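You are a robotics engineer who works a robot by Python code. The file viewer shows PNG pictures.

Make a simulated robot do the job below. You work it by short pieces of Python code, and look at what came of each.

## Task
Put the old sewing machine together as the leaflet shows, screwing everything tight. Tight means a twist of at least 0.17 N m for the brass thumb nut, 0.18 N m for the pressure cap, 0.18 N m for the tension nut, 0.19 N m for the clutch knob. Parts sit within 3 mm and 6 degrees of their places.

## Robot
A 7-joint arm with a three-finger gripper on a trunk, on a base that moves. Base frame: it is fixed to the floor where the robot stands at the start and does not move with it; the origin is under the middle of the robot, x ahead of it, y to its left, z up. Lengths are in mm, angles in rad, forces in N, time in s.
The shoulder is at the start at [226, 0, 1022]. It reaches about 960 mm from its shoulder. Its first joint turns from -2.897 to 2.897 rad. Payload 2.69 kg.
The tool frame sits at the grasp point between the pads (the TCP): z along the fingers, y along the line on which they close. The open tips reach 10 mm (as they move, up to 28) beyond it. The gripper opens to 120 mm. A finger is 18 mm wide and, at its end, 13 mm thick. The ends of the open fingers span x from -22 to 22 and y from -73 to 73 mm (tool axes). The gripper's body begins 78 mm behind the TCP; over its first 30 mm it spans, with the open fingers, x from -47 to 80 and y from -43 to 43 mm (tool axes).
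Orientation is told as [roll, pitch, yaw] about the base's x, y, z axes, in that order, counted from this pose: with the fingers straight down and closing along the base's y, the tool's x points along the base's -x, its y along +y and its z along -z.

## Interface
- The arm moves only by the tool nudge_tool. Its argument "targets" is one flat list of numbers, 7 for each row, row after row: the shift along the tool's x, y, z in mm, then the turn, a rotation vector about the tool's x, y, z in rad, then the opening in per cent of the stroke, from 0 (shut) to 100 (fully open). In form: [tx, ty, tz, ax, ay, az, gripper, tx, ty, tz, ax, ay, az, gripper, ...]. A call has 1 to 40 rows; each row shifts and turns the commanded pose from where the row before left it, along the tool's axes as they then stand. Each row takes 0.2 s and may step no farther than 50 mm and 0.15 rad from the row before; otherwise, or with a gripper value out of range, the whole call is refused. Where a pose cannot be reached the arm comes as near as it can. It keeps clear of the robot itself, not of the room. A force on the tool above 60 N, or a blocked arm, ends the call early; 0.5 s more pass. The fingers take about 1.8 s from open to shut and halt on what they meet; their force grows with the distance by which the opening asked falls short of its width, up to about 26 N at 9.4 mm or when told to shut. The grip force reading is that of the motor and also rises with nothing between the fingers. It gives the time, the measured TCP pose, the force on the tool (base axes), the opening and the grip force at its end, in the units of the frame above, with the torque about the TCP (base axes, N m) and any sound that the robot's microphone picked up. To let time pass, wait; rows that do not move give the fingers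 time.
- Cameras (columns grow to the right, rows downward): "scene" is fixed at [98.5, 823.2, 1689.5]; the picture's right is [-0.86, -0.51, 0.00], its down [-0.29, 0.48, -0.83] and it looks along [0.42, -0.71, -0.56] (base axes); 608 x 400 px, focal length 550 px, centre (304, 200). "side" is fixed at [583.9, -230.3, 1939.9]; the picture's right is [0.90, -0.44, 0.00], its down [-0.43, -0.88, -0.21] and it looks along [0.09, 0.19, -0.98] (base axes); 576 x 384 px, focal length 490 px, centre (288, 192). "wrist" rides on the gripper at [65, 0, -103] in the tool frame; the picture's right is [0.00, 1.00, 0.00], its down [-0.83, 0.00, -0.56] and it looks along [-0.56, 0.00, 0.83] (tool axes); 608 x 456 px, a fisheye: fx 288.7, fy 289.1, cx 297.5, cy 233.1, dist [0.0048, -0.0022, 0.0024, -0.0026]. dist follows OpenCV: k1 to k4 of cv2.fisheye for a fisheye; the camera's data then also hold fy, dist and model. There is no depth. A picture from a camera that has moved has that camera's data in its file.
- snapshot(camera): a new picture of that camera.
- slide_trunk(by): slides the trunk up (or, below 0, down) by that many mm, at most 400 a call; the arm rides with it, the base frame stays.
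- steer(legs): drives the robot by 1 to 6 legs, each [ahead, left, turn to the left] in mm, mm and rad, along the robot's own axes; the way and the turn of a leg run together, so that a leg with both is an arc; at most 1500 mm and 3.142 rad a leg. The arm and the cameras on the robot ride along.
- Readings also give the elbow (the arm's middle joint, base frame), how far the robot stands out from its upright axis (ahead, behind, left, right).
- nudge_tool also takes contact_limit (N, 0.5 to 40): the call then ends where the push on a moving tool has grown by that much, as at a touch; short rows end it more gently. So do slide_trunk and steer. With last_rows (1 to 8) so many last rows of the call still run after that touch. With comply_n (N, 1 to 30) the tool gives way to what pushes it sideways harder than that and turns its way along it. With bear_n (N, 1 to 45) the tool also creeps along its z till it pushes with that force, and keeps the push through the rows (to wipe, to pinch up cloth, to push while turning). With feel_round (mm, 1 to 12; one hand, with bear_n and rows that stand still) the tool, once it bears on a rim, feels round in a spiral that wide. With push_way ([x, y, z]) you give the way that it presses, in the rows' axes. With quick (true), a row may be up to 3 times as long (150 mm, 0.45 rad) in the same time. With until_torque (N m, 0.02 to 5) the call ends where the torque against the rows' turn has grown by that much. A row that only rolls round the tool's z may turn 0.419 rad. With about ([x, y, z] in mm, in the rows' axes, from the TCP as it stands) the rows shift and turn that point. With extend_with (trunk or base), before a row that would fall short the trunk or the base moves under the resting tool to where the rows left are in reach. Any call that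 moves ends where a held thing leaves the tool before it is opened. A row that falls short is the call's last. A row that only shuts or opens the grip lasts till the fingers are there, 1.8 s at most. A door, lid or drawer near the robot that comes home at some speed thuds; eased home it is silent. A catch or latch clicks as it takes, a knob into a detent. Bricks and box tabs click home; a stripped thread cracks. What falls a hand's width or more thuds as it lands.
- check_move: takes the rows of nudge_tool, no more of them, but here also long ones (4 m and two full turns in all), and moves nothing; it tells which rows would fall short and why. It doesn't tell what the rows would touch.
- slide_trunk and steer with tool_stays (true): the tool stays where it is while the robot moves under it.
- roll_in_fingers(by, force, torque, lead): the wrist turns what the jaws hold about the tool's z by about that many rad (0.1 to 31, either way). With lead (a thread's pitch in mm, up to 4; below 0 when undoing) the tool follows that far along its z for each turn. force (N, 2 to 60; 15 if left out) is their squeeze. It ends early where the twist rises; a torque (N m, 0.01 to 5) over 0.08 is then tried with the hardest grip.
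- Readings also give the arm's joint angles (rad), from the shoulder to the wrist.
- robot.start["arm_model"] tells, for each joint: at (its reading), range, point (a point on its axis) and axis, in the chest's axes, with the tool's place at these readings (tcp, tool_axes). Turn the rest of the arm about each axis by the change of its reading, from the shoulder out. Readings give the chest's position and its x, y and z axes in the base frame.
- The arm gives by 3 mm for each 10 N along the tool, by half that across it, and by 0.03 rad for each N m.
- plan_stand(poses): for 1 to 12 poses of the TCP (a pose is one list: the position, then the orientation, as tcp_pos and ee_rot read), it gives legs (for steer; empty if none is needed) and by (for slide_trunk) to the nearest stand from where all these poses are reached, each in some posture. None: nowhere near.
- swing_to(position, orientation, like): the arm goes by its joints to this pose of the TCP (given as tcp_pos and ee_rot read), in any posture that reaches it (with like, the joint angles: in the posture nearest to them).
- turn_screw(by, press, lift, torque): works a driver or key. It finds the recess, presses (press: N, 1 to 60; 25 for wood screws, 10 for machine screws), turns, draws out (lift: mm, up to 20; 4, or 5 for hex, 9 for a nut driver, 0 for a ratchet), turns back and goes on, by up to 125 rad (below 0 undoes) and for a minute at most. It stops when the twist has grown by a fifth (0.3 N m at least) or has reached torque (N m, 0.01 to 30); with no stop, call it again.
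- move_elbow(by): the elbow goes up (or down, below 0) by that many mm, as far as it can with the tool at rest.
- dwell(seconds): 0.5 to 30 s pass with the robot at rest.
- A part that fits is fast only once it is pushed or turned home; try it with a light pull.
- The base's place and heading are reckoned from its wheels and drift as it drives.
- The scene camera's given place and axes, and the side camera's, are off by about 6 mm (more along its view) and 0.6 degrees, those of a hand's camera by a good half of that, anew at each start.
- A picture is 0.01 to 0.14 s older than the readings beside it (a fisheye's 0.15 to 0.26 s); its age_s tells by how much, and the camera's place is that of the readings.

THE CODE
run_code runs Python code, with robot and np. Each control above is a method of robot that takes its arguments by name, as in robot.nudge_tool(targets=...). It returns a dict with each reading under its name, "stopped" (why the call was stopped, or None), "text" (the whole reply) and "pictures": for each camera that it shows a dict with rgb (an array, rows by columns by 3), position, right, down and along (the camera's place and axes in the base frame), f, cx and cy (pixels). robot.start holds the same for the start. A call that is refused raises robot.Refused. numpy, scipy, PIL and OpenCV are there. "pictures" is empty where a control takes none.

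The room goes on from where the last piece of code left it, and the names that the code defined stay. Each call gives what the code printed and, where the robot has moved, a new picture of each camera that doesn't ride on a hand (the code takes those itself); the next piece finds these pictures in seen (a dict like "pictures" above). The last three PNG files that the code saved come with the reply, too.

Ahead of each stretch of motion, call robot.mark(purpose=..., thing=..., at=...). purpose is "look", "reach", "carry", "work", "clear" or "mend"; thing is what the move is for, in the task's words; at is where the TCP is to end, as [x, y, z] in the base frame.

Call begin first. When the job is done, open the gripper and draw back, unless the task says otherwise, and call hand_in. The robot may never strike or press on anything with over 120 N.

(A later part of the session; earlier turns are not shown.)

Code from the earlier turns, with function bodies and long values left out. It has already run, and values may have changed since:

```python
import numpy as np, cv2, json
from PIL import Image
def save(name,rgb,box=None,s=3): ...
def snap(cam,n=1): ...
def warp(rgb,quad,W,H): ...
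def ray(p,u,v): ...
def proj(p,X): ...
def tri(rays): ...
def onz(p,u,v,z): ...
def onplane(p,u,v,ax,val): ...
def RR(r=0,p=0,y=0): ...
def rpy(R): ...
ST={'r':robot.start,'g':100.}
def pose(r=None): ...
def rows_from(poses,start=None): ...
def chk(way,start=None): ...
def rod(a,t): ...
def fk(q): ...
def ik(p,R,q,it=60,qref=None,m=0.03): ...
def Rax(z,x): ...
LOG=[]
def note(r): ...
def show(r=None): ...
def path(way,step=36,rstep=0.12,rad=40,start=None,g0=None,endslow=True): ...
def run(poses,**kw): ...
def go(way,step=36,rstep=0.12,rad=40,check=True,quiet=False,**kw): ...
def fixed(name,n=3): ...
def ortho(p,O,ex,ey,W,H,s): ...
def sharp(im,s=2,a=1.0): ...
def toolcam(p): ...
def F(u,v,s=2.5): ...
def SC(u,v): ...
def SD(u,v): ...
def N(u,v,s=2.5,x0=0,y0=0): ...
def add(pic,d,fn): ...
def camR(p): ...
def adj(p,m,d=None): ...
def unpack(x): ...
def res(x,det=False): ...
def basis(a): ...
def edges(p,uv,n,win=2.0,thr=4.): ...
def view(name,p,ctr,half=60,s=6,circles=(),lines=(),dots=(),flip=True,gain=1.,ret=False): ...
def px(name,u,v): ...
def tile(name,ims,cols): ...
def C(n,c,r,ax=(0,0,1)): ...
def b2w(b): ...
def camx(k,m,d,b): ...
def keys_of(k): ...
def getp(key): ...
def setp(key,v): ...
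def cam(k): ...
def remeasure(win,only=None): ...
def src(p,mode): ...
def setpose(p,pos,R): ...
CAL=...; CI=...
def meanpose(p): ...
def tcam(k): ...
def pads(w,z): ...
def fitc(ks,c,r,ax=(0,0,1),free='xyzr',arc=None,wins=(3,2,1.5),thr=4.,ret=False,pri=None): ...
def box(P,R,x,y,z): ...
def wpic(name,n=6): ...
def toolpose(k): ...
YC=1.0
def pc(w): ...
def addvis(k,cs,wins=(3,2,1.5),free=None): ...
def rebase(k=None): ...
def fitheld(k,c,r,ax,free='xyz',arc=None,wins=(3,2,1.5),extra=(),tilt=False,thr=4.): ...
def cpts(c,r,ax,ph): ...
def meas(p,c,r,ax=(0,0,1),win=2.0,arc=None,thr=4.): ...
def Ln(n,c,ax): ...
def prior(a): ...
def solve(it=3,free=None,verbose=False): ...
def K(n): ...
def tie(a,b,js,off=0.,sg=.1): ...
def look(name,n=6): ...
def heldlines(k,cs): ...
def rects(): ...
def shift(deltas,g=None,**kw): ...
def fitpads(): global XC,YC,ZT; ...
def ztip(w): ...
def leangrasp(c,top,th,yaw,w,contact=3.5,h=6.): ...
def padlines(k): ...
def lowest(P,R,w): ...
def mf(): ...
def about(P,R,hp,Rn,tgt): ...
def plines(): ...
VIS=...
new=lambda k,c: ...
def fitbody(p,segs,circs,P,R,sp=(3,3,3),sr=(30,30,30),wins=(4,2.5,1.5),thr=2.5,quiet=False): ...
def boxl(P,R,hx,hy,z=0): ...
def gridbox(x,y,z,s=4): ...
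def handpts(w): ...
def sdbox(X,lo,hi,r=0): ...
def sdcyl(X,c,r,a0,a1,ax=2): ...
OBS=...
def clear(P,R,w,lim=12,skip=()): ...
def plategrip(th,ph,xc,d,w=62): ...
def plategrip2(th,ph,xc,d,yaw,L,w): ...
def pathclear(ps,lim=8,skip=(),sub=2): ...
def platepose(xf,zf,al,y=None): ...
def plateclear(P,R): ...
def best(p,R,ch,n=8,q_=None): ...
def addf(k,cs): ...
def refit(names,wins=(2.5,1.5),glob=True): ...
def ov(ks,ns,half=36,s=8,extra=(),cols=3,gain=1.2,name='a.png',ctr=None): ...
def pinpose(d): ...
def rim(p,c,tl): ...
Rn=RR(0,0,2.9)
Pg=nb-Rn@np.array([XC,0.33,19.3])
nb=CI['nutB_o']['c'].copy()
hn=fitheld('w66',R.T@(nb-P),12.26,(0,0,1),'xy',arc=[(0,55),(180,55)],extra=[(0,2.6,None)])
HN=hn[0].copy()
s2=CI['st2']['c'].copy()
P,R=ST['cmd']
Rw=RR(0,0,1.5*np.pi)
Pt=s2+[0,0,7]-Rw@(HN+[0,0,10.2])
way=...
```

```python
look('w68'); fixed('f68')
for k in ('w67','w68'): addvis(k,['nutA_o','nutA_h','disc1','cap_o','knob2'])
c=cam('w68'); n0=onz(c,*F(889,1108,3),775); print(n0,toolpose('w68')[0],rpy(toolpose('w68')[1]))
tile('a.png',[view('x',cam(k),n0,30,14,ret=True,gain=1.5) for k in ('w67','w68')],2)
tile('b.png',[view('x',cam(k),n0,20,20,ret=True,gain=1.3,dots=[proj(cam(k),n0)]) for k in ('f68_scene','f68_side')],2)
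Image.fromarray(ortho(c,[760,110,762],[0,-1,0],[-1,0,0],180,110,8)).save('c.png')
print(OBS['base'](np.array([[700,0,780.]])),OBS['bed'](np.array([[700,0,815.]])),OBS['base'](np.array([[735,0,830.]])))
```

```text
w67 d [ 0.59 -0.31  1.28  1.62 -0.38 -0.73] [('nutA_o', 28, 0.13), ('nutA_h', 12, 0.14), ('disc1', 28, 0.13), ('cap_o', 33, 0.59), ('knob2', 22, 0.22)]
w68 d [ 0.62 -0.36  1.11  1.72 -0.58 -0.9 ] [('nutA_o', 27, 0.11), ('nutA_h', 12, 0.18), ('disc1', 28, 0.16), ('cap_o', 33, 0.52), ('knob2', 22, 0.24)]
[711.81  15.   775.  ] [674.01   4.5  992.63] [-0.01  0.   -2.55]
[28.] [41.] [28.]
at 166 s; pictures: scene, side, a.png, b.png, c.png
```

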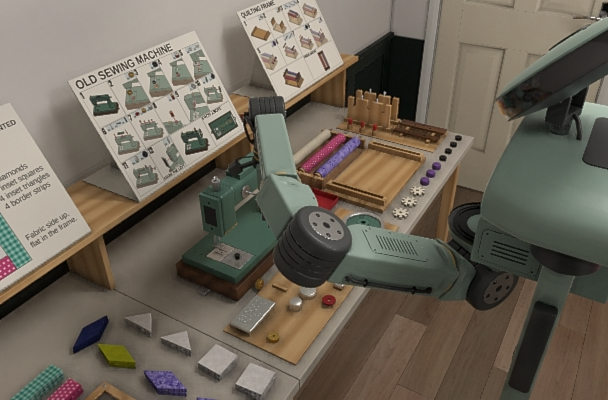

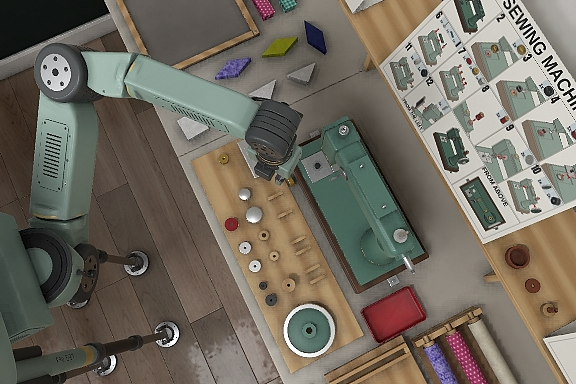

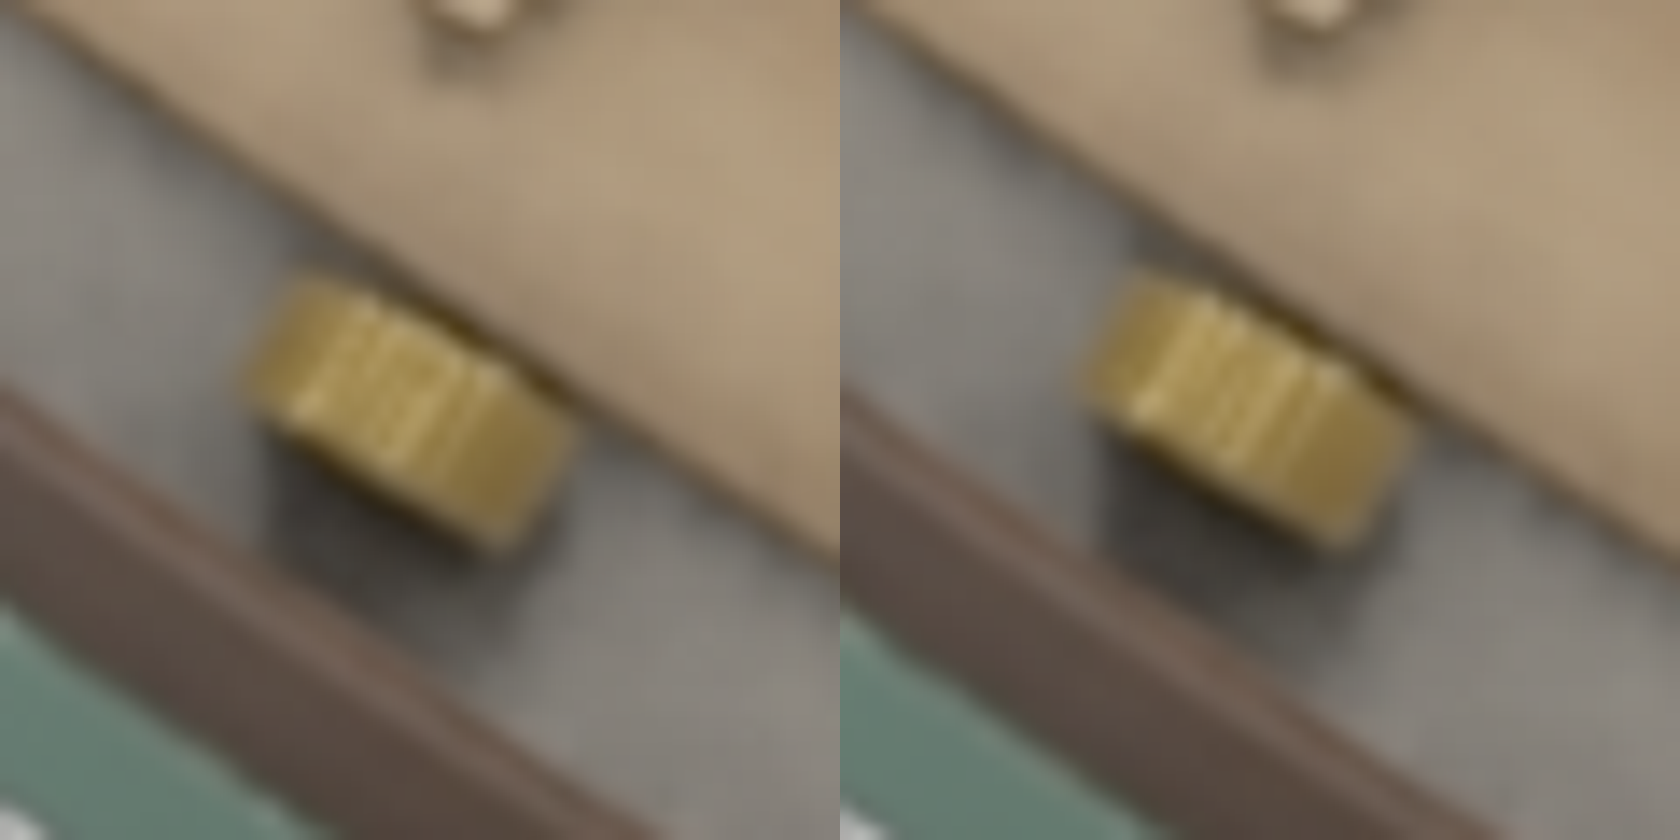

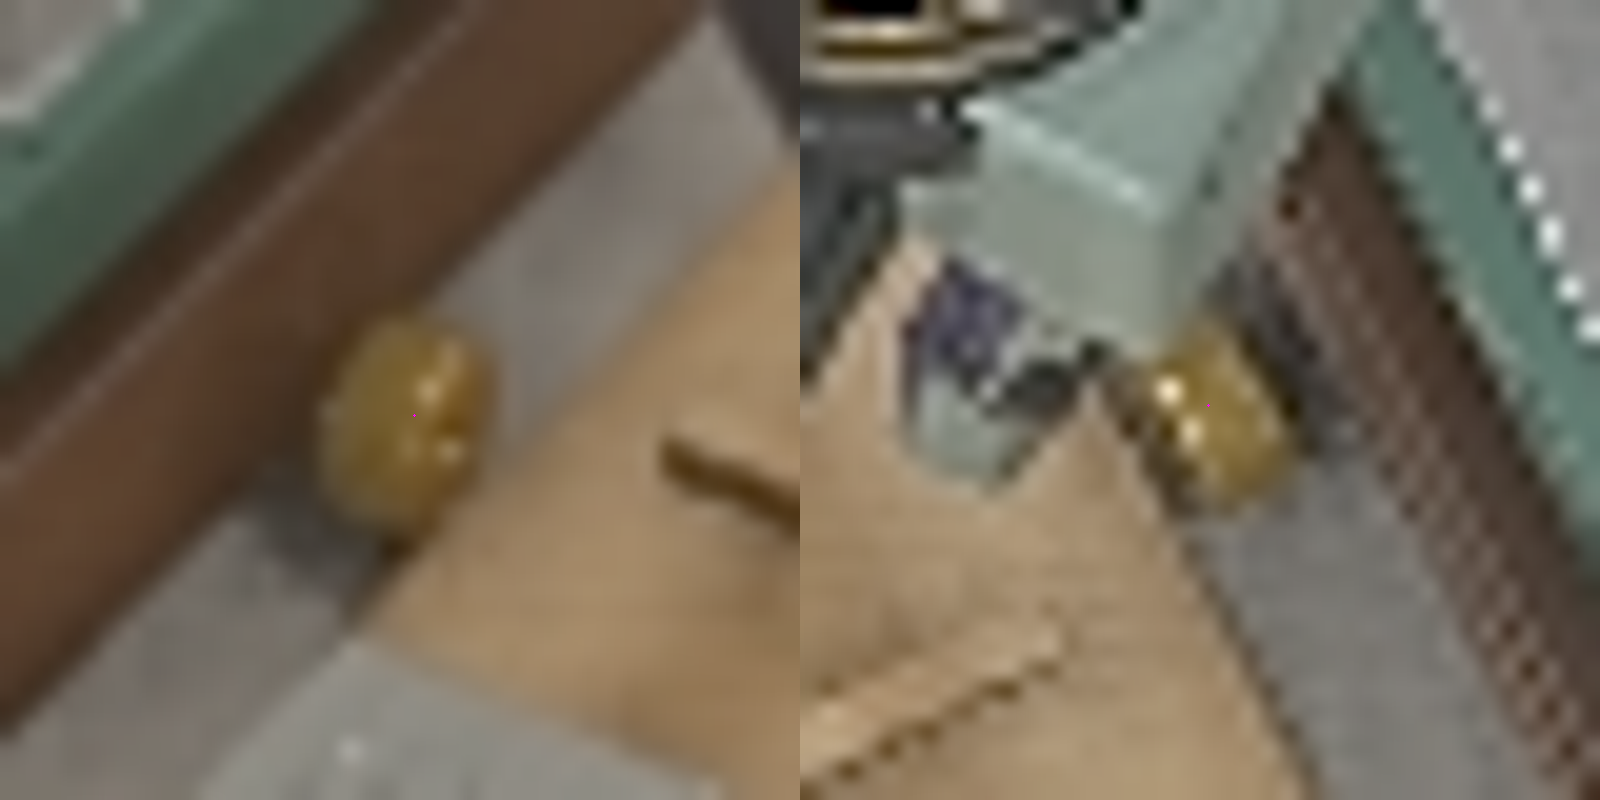

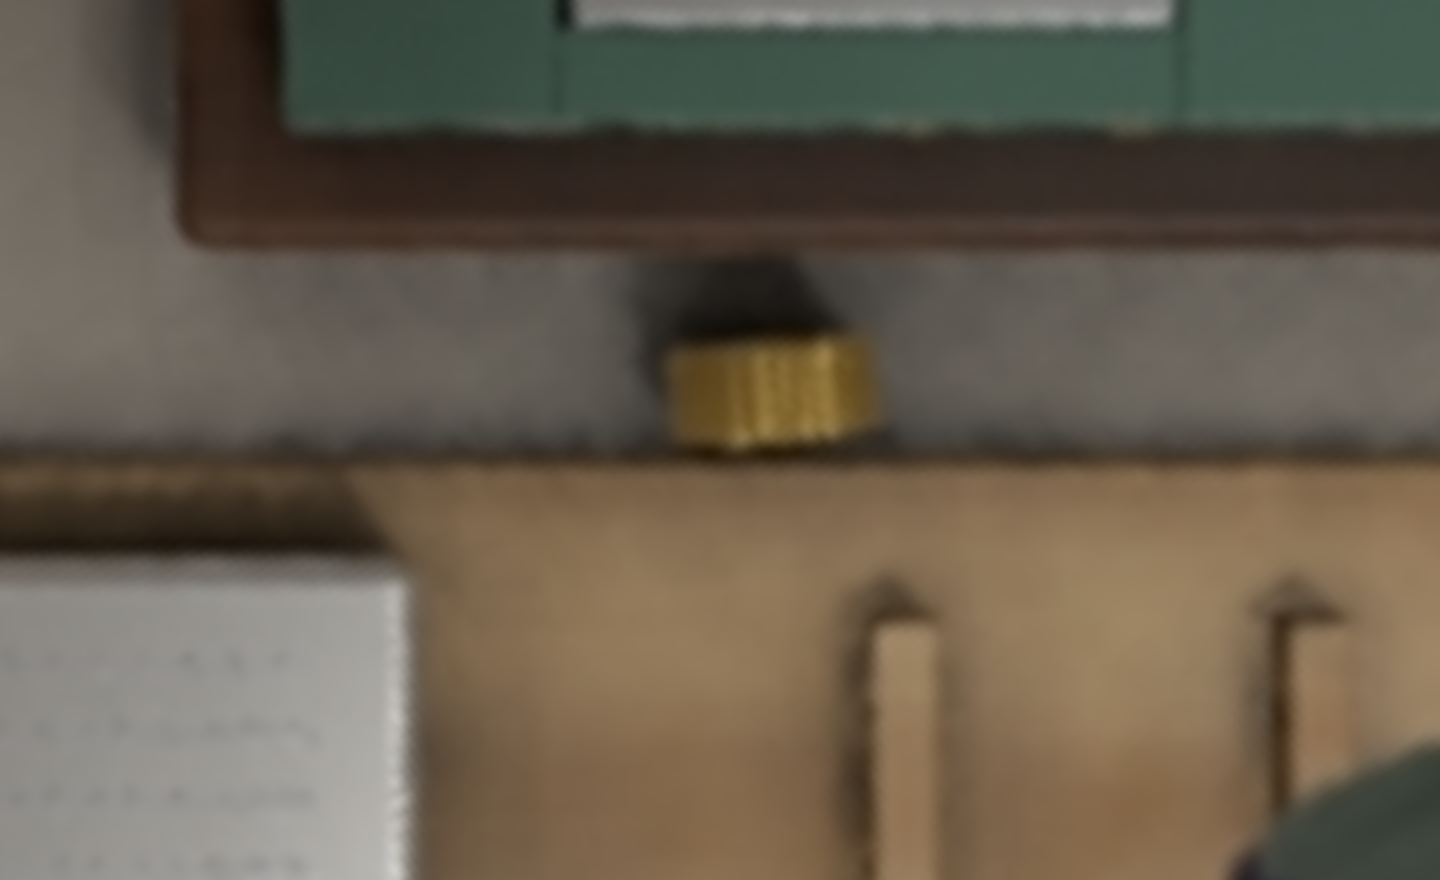

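```python
for l in LOG:
    if 'time_s' in l and (l['grasp_force']>0.5 or l['stopped'] or 'heard' in l['text']):
        print(l['time_s'],l['tcp_pos'],'w',l['gripper_width'],'gf',l['grasp_force'],(l['stopped'] or '')[:60],[x for x in l['text'].split('\n') if 'heard' in x])
print(robot.start['text'])
```

```text
18.9 [535.9, 146.4, 803.4] w 40.5 gf 18.8  []
22.3 [761.5, 3.8, 866.6] w 40.5 gf 18.9  []
22.8 [761.2, 4.2, 866.9] w 40.5 gf 18.7  []
23.6 [776.4, 9.2, 859.4] w 40.5 gf 19.0  []
24.1 [776.2, 9.1, 859.6] w 40.5 gf 18.7  []
25.2 [774.9, 8.5, 857.2] w 33.1 gf 0.1 stopped in row 4: the held thing left the tool; the commande []
31.9 [546.1, 83.2, 800.3] w 43.2 gf 0.1 stopped in row 5: the force on the tool changed by as much a []
33.8 [547.5, 82.5, 800.5] w 29.9 gf 14.0  []
34.3 [547.5, 82.5, 800.5] w 29.9 gf 13.9  []
37.8 [776.3, 8.4, 858.0] w 29.9 gf 13.7  []
38.3 [775.9, 8.5, 858.2] w 29.9 gf 13.0  []
40.1 [777.6, 10.7, 851.4] w 29.9 gf 13.4 stopped in row 7: the force on the tool changed by as much a []
40.6 [777.6, 10.8, 851.4] w 29.9 gf 13.6  []
47.5 [540.5, 41.0, 801.0] w 20.3 gf 15.6  []
48.0 [540.5, 41.0, 801.0] w 20.3 gf 15.3  []
49.6 [540.3, 40.6, 800.9] w 24.3 gf 0.0 stopped in row 2: the force on the tool changed by as much a []
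50.5 [540.3, 40.6, 800.9] w 20.7 gf 15.3  []
51.0 [540.3, 40.6, 800.9] w 20.7 gf 15.4  []
54.6 [777.3, 8.9, 856.3] w 20.7 gf 15.3  []
55.1 [777.8, 10.1, 857.0] w 20.7 gf 15.8  []
56.0 [779.2, 10.8, 856.0] w 20.7 gf 15.2 stopped in row 2: the force on the tool changed by as much a []
56.5 [779.4, 10.3, 856.1] w 20.7 gf 15.5  []
57.5 [779.0, 9.4, 855.7] w 20.7 gf 15.3 stopped in row 2: the force on the tool changed by as much a []
58.0 [779.0, 9.4, 855.7] w 20.7 gf 15.2  []
58.7 [779.6, 10.2, 853.9] w 20.7 gf 15.9  []
60.7 [779.2, 8.9, 848.5] w 20.7 gf 15.2 stopped in row 8: the force on the tool changed by as much a []
61.2 [779.1, 8.9, 848.5] w 20.7 gf 15.4  []
69.3 [659.2, -212.4, 814.5] w 14.2 gf 20.1  []
69.8 [659.2, -212.4, 814.5] w 14.2 gf 19.7  []
70.9 [661.3, -211.3, 821.8] w 14.2 gf 19.9  []
71.4 [661.3, -211.3, 821.8] w 14.2 gf 19.7  []
74.2 [777.9, 8.4, 863.3] w 14.2 gf 20.0  []
74.7 [777.8, 8.2, 863.2] w 14.2 gf 19.9  []
76.6 [776.3, 8.1, 856.4] w 14.2 gf 20.0  []
77.1 [776.3, 8.1, 856.4] w 14.2 gf 19.9  []
85.5 [637.8, -137.7, 802.8] w 62.1 gf 18.9  []
86.0 [637.8, -137.7, 802.8] w 62.1 gf 19.4  []
87.0 [638.8, -137.6, 810.3] w 62.1 gf 18.6  []
87.5 [639.0, -137.9, 810.5] w 62.1 gf 18.9  []
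90.3 [753.9, 5.1, 872.6] w 62.1 gf 18.6  []
90.8 [753.9, 5.1, 872.7] w 62.1 gf 18.7  []
94.1 [804.5, 6.7, 853.8] w 62.1 gf 18.4  []
94.6 [804.4, 6.7, 853.8] w 62.1 gf 18.8  []
95.3 [805.6, 6.6, 851.8] w 62.1 gf 19.0  []
104.7 [664.2, -28.5, 800.0] w 42.1 gf 14.8  []
105.2 [664.2, -28.5, 800.0] w 42.1 gf 14.8  []
107.9 [747.2, -89.5, 1083.8] w 42.1 gf 14.9  []
108.4 [747.1, -89.1, 1083.8] w 42.1 gf 14.9  []
109.5 [787.7, -117.1, 1061.1] w 42.1 gf 14.7  []
110.0 [787.8, -117.2, 1060.7] w 42.1 gf 15.6  []
111.2 [823.5, -117.2, 1055.9] w 42.1 gf 15.0  []
111.7 [823.4, -117.2, 1055.6] w 42.1 gf 15.0  []
113.4 [823.5, -117.6, 1037.7] w 42.1 gf 15.4  []
113.9 [823.5, -117.5, 1037.6] w 42.1 gf 15.2  []
120.7 [595.2, -71.5, 817.5] w 9.7 gf 15.9  []
121.2 [595.2, -71.5, 817.5] w 9.7 gf 15.8  []
122.0 [596.8, -70.8, 829.9] w 9.7 gf 15.4  []
125.0 [821.9, 12.0, 1090.0] w 9.7 gf 15.4  []
125.5 [821.9, 12.0, 1090.0] w 9.7 gf 15.8  []
127.1 [823.7, 12.9, 1075.1] w 9.7 gf 15.7 stopped in row 5: the force on the tool changed by as much a []
127.6 [823.5, 12.7, 1075.3] w 9.7 gf 15.4  []
129.9 [823.5, 11.0, 1056.8] w 9.7 gf 15.7 stopped in row 7: the force on the tool changed by as much a []
130.4 [823.5, 11.0, 1056.8] w 9.7 gf 15.2  []
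137.9 [597.6, -125.2, 808.6] w 13.6 gf 0.1 stopped in row 3: the force on the tool changed by as much a []
139.5 [597.4, -124.2, 808.5] w 6.2 gf 25.0  []
140.0 [597.4, -124.2, 808.5] w 6.2 gf 24.9  []
140.8 [597.8, -125.3, 823.6] w 6.2 gf 1.4  []
143.9 [823.7, -216.2, 1092.3] w 6.2 gf 25.0  []
144.4 [823.8, -216.3, 1092.0] w 6.2 gf 24.9  []
145.5 [822.6, -214.5, 1067.0] w 6.2 gf 24.9  []
146.0 [822.7, -214.4, 1066.9] w 6.2 gf 24.9  []
147.6 [823.1, -214.1, 1057.1] w 6.2 gf 24.9 stopped in row 5: the force on the tool changed by as much a []
148.1 [823.1, -214.1, 1057.1] w 6.2 gf 25.2  []
150.2 [822.9, -214.1, 1048.7] w 6.2 gf 24.7  ['heard: snap']
150.7 [822.9, -214.1, 1048.6] w 6.2 gf 25.1  []
151.7 [824.5, -214.0, 1049.3] w 6.2 gf 24.7  []
152.2 [824.5, -214.0, 1049.3] w 6.2 gf 25.0  []
162.4 [607.3, 91.6, 797.7] w 23.6 gf 15.0  []
162.9 [607.3, 91.6, 797.7] w 23.6 gf 15.0  []
165.4 [673.7, 3.1, 991.9] w 17.2 gf 0.0 stopped in row 11: the held thing left the tool; the command ['heard: thud']
time_s: 0.0
tcp_pos: [250.8, -430.4, 999.7]
ee_rot: [0.002, -0.001, 0.001]
force: [-0.3, 0.3, 0.1]
torque: [0.03, -0.05, -0.01]
gripper_width: 120.1
grasp_force: 0.1
joint angles: [0.595, 1.677, 1.077, 1.885, 1.297, 1.998, 0.576]
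elbow: [503.3, -224.4, 1075.0]
trunk travel left (down, up): [-599.0, 14.0]
robot x, y, heading: [-1.8, -1.4, -0.002]
stands out: [577.0, 306.0, 306.0, 511.0]
chest position: [125.1, -1.3, 1021.8]
chest axes: [[1.0, 0.0, 0.0], [0.0, 1.0, 0.0], [0.0, 0.0, 1.0]]
at 166 s; pictures: none, as the robot has not moved
```

```python
for k in ('w67','w68'): VIS[:]=[v for v in VIS if v[:2]!=(k,'cap_o')]
nn=np.array([711.8,15.0,774.3]); Rm=RR(0,0,0.046)
Pg=np.array([704.3,14.5,797.0]); print(Rm.T@(nn-Pg), clear(Pg,Rm,36,12))
rebase('w68'); P,R=ST['cmd']
way=[(np.array([672,10,930.]),RR(0,0,1.9),pc(30)),(np.array([692,14,862.]),RR(0,0,.35),pc(37)),(Pg+[-1,0,40],Rm,pc(37))]
ps=path(way,rstep=.14); print(len(ps),pathclear(ps,10))
robot.mark(purpose='mend',thing='brass thumb nut',at=[float(x) for x in Pg])
r=go(way,rstep=.14)
look('w69'); 
ax=np.array([1,.046,0]); cs=[(nn-5.1*ax,12.3,ax),(nn+5.1*ax,12.3,ax),(nn-5.1*ax,2.6,ax)]
view('a.png',cam('w69'),(304,228),(304,228),3,circles=cs+[(CI[n]['c'],CI[n]['r']) for n in ('knob2',)],gain=1.2)
```

```text
[-7.52  0.15 22.7 ] [(0.6, 'f1tip', 'board'), (0.6, 'thtip', 'board'), (1.9, 'f2tip', 'base'), (6.6, 'f2tip', 'board')]
28 [(27, (9.6, 'f2tip', 'base')), (27, (7.1, 'f2tip', 'base'))]
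t 172.5 tcp [703.1, 14.8, 836.4] rot [-0.004, -0.001, 0.048] F [-0.2, 1.0, -0.4] T [0.0, 0.0, 0.01] w 37.1 gf 0.1 stop None
   q [-0.972, 1.609, 1.459, 1.887, 1.499, 1.663, 2.175] elb [457.3, 276.2, 1035.0] chest [126.8, 0.3, 1017.7]
    ["joints allow a turn about the tool's z of: [0.698, -5.236]"]
   err [-0.2  0.3 -0.6] [-3.95 -1.19  2.  ]
at 173 s; pictures: scene, side, a.png
```

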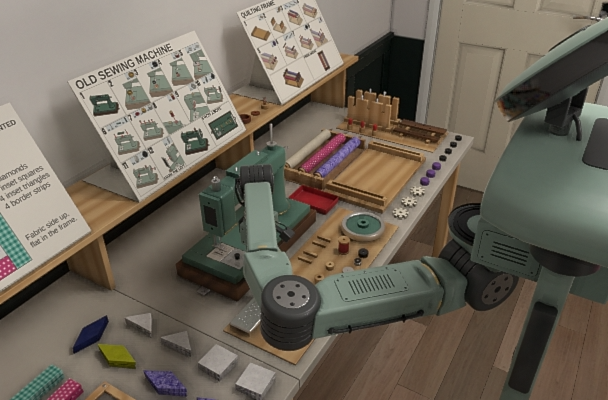

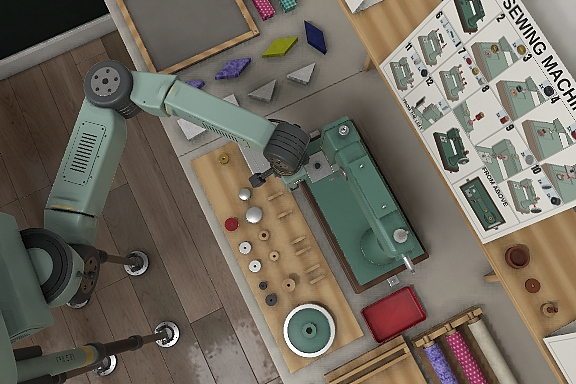

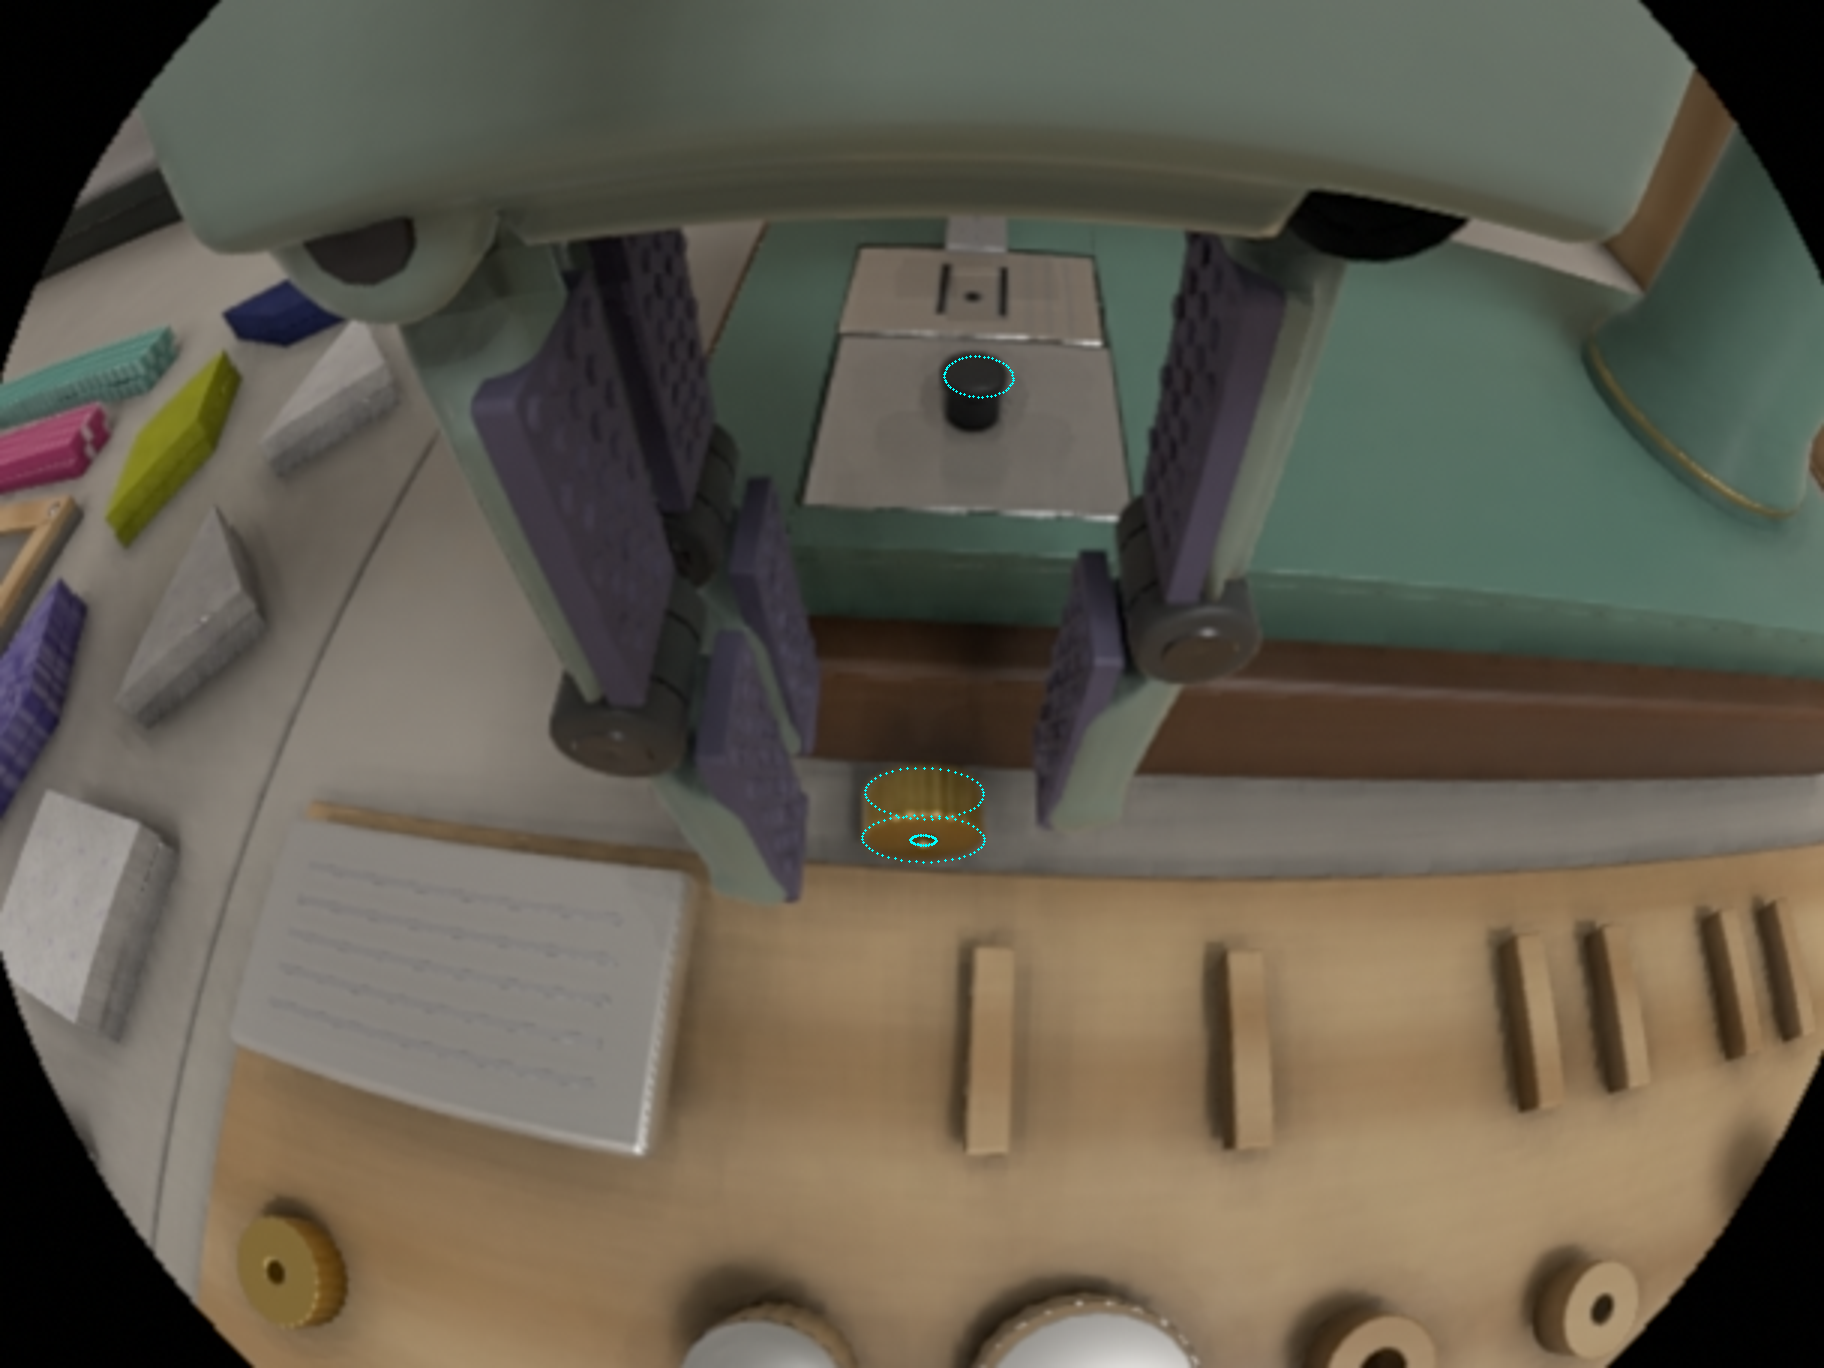

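```python
addvis('w69',['nutA_o','nutA_h','knob2',('Lrecf',(-18,36))])
P,R=toolpose('w69'); print(P,rpy(R))
c=cam('w69')
print('base foot',[onz(c,*F(u,v,3),762) for u,v in ((830,759),(1000,769),(1200,776))],'board edge',[onz(c,*F(u,v,3),767) for u,v in ((830,868),(1000,876))])
f=fitc('w69',nn-5.1*ax,12.3,ax,'xy',arc=None); bk=fitc('w69',nn+5.1*ax,12.3,ax,'xy',arc=(0,70))
cs=[(f[0],12.3,ax),(bk[0],12.3,ax),(f[0],2.6,ax)]
tile('a.png',[view('x',c,nn,32,13,circles=c_,gain=1.5,ret=True) for c_ in ((),cs)]+[view('x',c,CI['nutA_o']['c'],32,13,gain=1.5,ret=True),view('x',cam('w55'),CI['nutB_o']['c'],32,13,gain=1.5,ret=True)],2)
```

```text
w69 d [-0.61 -0.83 -0.13  0.2   2.11 -1.5 ] [('nutA_o', 48, 0.13), ('nutA_h', 12, 0.05), ('knob2', 25, 0.19), ('Lrecf', 40, 0.47)]
[702.12  13.44 836.3 ] [-0.    0.    0.05]
base foot [array([729.35,  36.98, 762.  ]), array([729.16,  -1.92, 762.  ]), array([729.35, -48.87, 762.  ])] board edge [array([701.06,  33.2 , 767.  ]), array([701.51,  -2.24, 767.  ])]
  circle [706.25  14.07 774.3 ] r 12.30 n 41 mad 0.31
  circle [716.42  14.22 774.3 ] r 12.30 n 15 mad 0.29
at 173 s; pictures: a.png
```

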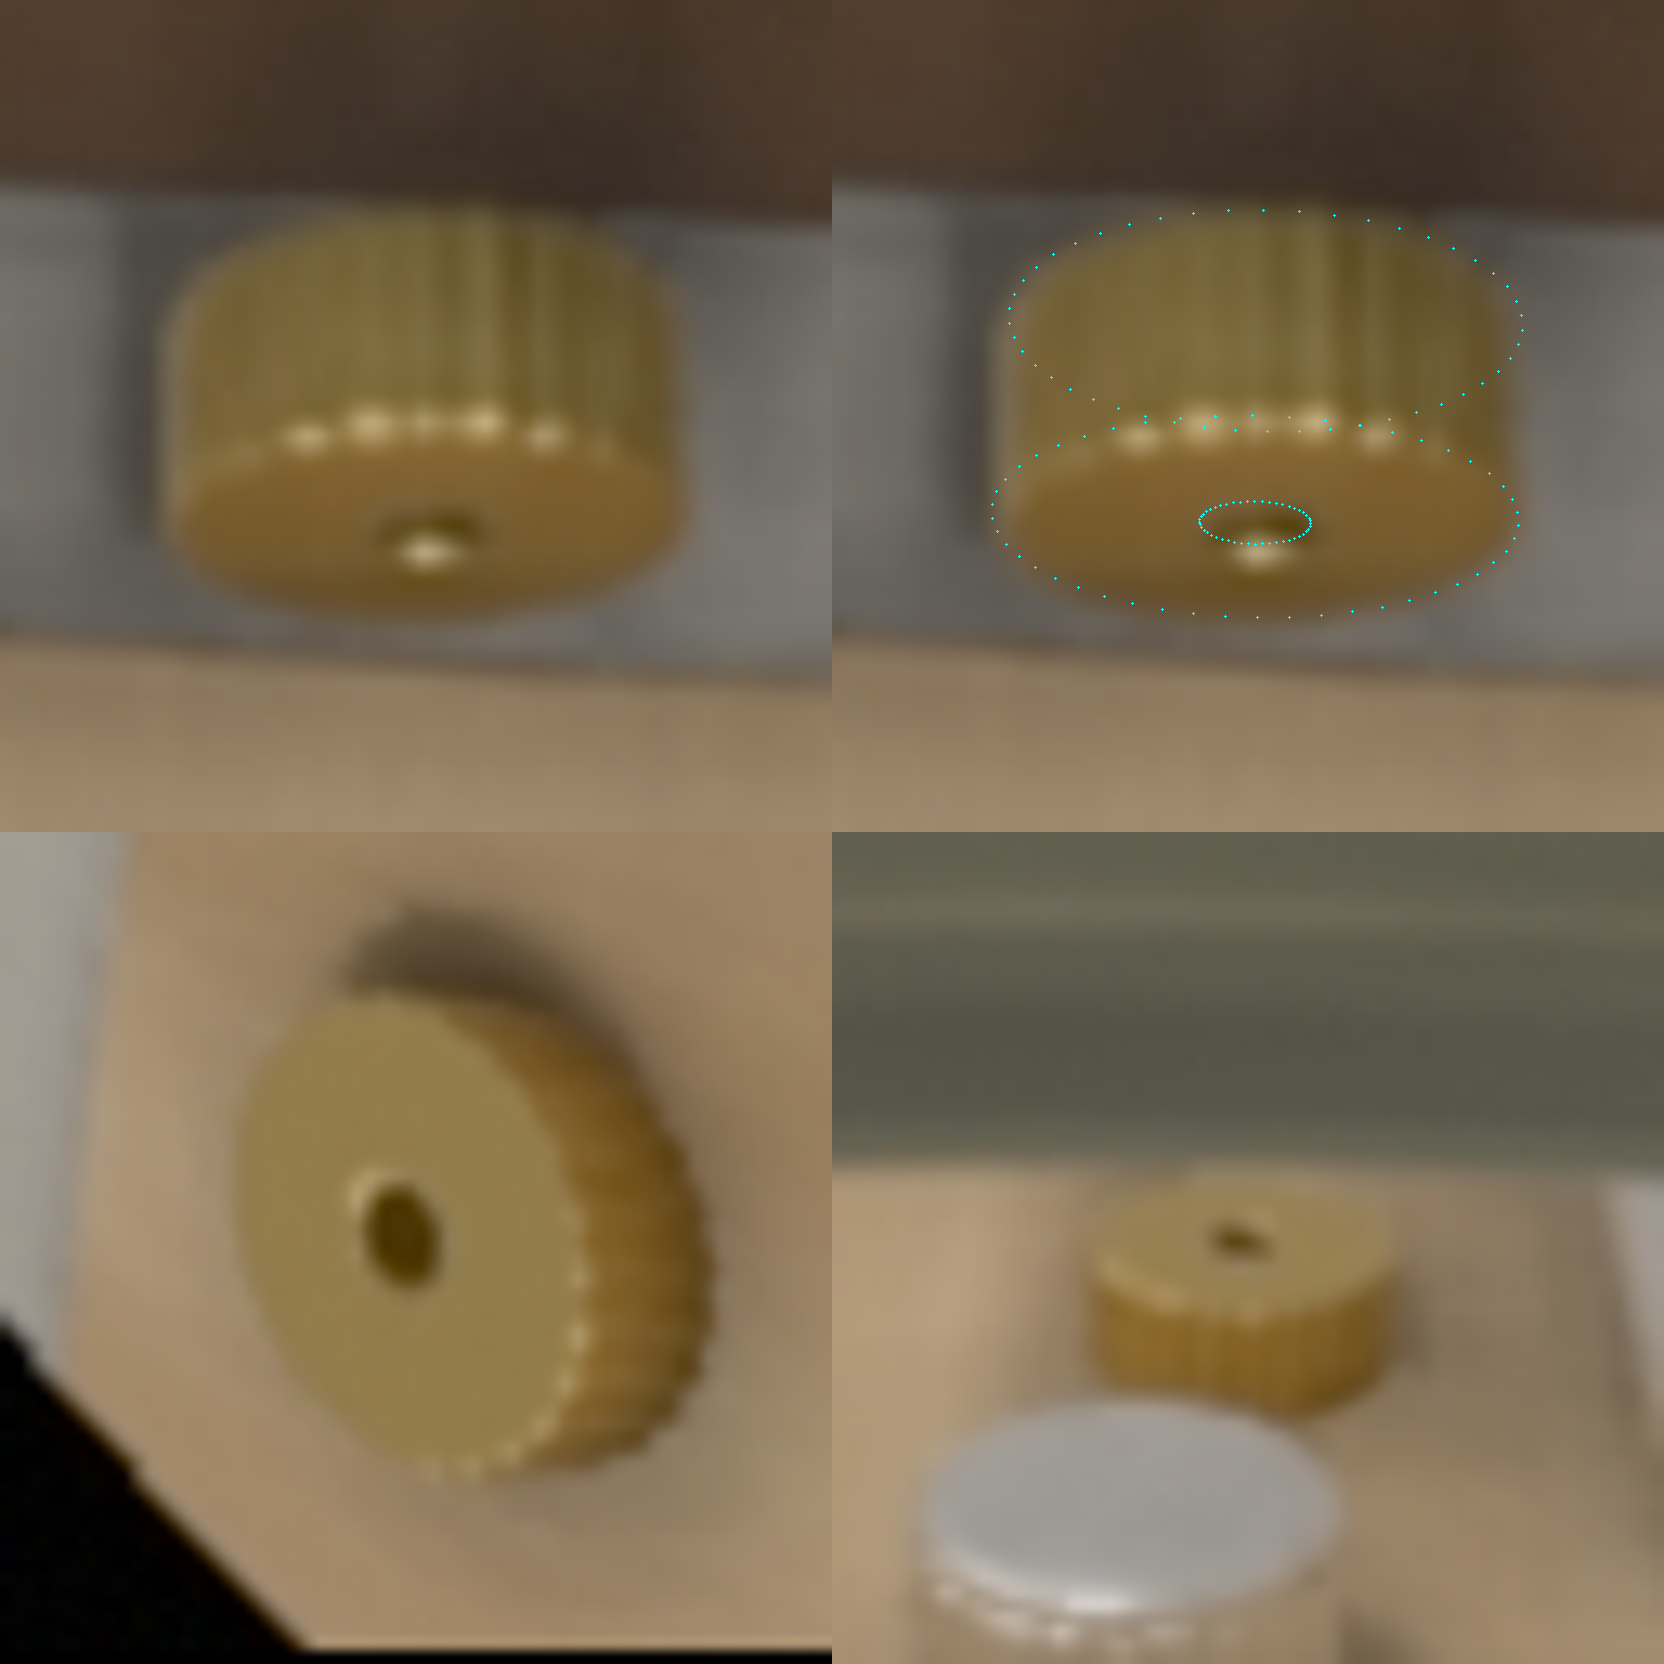

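```python
nn=np.array([711.3,14.15,774.3]); Rm=RR(0,0,0.035); Pg=np.array([704.2,13.7,796.3])
rebase('w69')
r=go([(Pg+[-.5,0,24],Rm,pc(35)),(Pg,Rm,pc(33))],step=10,rad=5,contact_limit=3)
look('w70'); addvis('w70',['nutA_o','nutA_h',('Lrecf',(-18,36))])
P,R=toolpose('w70'); print(P-Pg,rpy(R)*1000,R.T@(nn-P))
view('a.png',cam('w70'),nn,(110,90),5,circles=cs,lines=padlines('w70'),gain=1.4)
```

```text
t 175.3 tcp [704.9, 13.6, 795.3] rot [0.0, 0.003, 0.036] F [0.3, 0.0, 0.3] T [0.02, 0.03, 0.01] w 32.8 gf 0.1 stop None
   q [-0.972, 1.562, 1.531, 1.888, 1.566, 1.613, 2.19] elb [457.1, 277.8, 1015.1] chest [126.8, 0.3, 1017.7]
    ["joints allow a turn about the tool's z of: [0.698, -5.236]"]
   err [ 0.7 -0.1 -1. ] [-0.11  3.    1.  ]
w70 d [-0.45  0.16  0.07 -0.16  0.51  0.44] [('nutA_o', 15, 0.26), ('nutA_h', 0, nan), ('Lrecf', 40, 0.28)]
[ 0.07  0.09 -0.79] [-0.13  1.26 35.7 ] [-7.07  0.12 21.2 ]
at 176 s; pictures: scene, side, a.png
```

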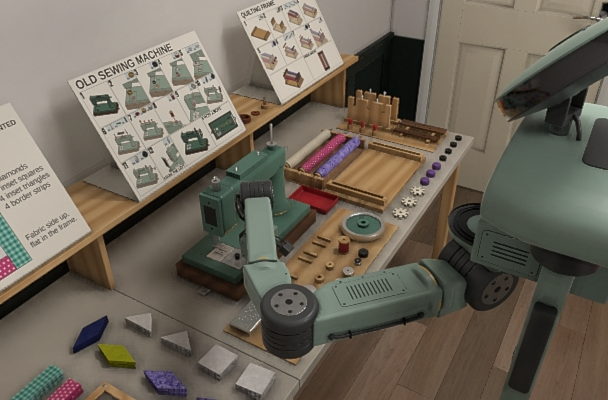

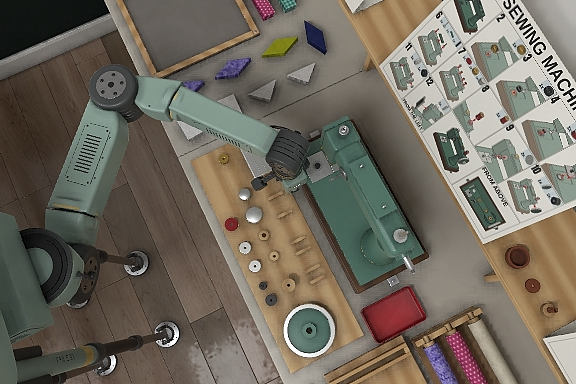

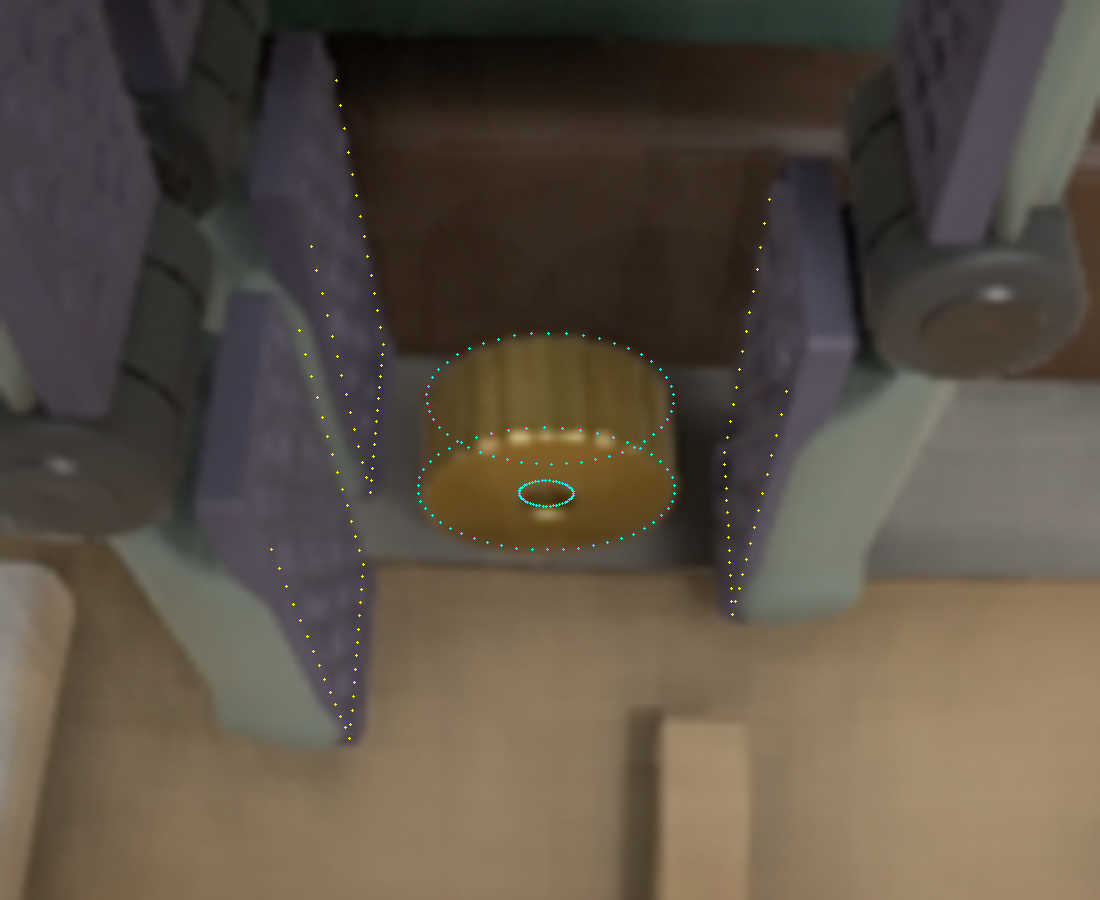

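```python
rebase('w70'); P,R=ST['cmd']
r=shift([(0,0,0,pc(15))])
look('w71'); print(mf())
HS=np.array([-7.07,0.2,21.2]); axs=np.array([1.,0,0])
hh=fitheld('w71',HS+5.1*axs,12.3,axs,'xy')
view('a.png',tcam('w71'),HS,(70,60),7,circles=hh[2],gain=1.4)
Rl=RR(0,0.7,0.0); corner=np.array([-22.7,13,28.3])
Pl=np.array([560,88,0.])-Rl@HS; Pl[2]=767.1+1.2-(Rl@corner)[2]; print(Pl,Pl+Rl@HS, clear(Pl,Rl,36,12))
way=[(P+[-2,0,26],R,ST['g']),(np.array([655,50,832.]),RR(0,.2,.02),ST['g']),(Pl+[14,-6,26],RR(0,.62,0),ST['g']),(Pl+[0,0,2],Rl,ST['g'])]
ps=path(way,step=22,rad=20,rstep=.1); print(len(ps),pathclear(ps,6)); print(robot.check_move(targets=rows_from(ps))['text'])
print([(np.round(p+R_@HS)) for p,R_,g in ps])
```

```text
t 176.6 tcp [705.0, 13.6, 795.5] rot [0.0, 0.001, 0.036] F [0.7, 0.4, -0.9] T [-0.02, -0.01, 0.02] w 24.9 gf 23.2 stop None
   q [-0.972, 1.562, 1.531, 1.888, 1.566, 1.613, 2.19] elb [457.1, 277.8, 1015.1] chest [126.8, 0.3, 1017.7]
    ['mean force: [0.38, -0.07, 0.34]', "joints allow a turn about the tool's z of: [0.698, -5.236]"]
[-0.23  0.41 -0.16]
  held [-1.64  0.04 21.2 ] r 12.30 axis [100.   0.   0.] n 56 mad 0.19
[568.25  87.8  804.57] [560.   88.  783.8] [(0.4, 'f2tip', 'board'), (8.8, 'thtip', 'board'), (10.9, 'f2tip', 'nutA')]
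11 [(0, (1.8, 'f2tip', 'base')), (0, (2.3, 'f2tip', 'base')), (10, (3.5, 'f2tip', 'board'))]
every row is in reach
[array([710.,  14., 786.]), array([703.,  19., 801.]), array([685.,  31., 805.]), array([666.,  44., 808.]), array([648.,  54., 809.]), array([629.,  61., 809.]), array([610.,  69., 809.]), array([590.,  76., 809.]), array([574.,  83., 804.]), array([564.,  86., 792.]), array([560.,  88., 786.])]
at 177 s; pictures: scene, side, a.png
```

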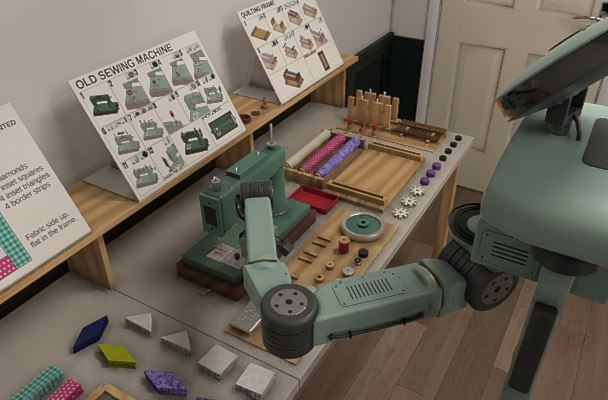

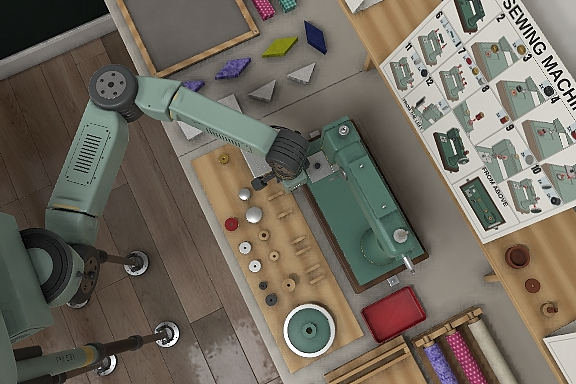

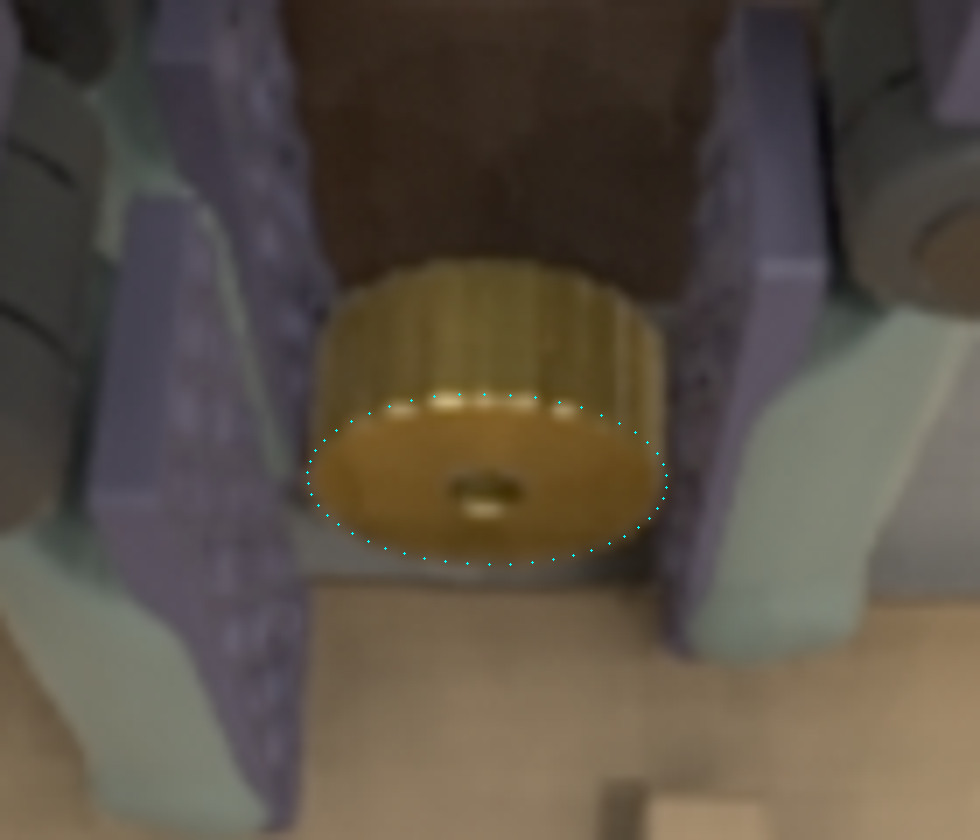

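```python
robot.mark(purpose='mend',thing='brass thumb nut',at=[float(x) for x in Pl])
way[-1]=(Pl+[0,0,4],Rl,ST['g'])
r=go(way,step=22,rad=20,rstep=.1)
if not r['stopped']:
    r=shift([(0,0,-2),(0,0,-1.5),(0,0,-1),(0,0,-1)],contact_limit=2.5)
look('w72'); print(mf())
P,R=toolpose('w72'); print(P-Pl,rpy(R)*1000,P+R@HS)
view('a.png',cam('w72'),(304,228),(304,228),2,circles=heldlines('w72',hh[2])+[(CI[n]['c'],CI[n]['r']) for n in ('nutA_o','cap_o','felt','clutch_o')],gain=1.3)
```

```text
t 179.8 tcp [572.0, 89.9, 807.6] rot [-0.001, 0.697, -0.001] F [-0.4, 0.4, 0.0] T [0.01, -0.04, 0.02] w 24.9 gf 23.4 stop None
   q [-1.031, 1.799, 1.84, 1.792, 0.956, 1.808, 2.456] elb [436.3, 284.2, 1091.3] chest [125.2, -0.2, 1020.1]
    ["joints allow a turn about the tool's z of: [0.524, -5.585]"]
   err [ 3.75  2.1  -0.97] [-0.77 -3.   -0.36]
t 180.9 tcp [570.2, 88.8, 802.6] rot [-0.001, 0.697, -0.001] F [-0.1, -0.2, -1.0] T [0.0, -0.03, 0.0] w 24.9 gf 23.3 stop None
   q [-1.031, 1.791, 1.847, 1.794, 0.967, 1.801, 2.454] elb [435.8, 288.7, 1091.2] chest [125.2, -0.2, 1020.1]
    ["joints allow a turn about the tool's z of: [0.524, -5.76]"]
[0.06 0.23 0.1 ]
[ 1.71  1.05 -1.94] [ -0.5  697.36  -0.66] [561.77  89.04 781.84]
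at 181 s; pictures: scene, side, a.png
```

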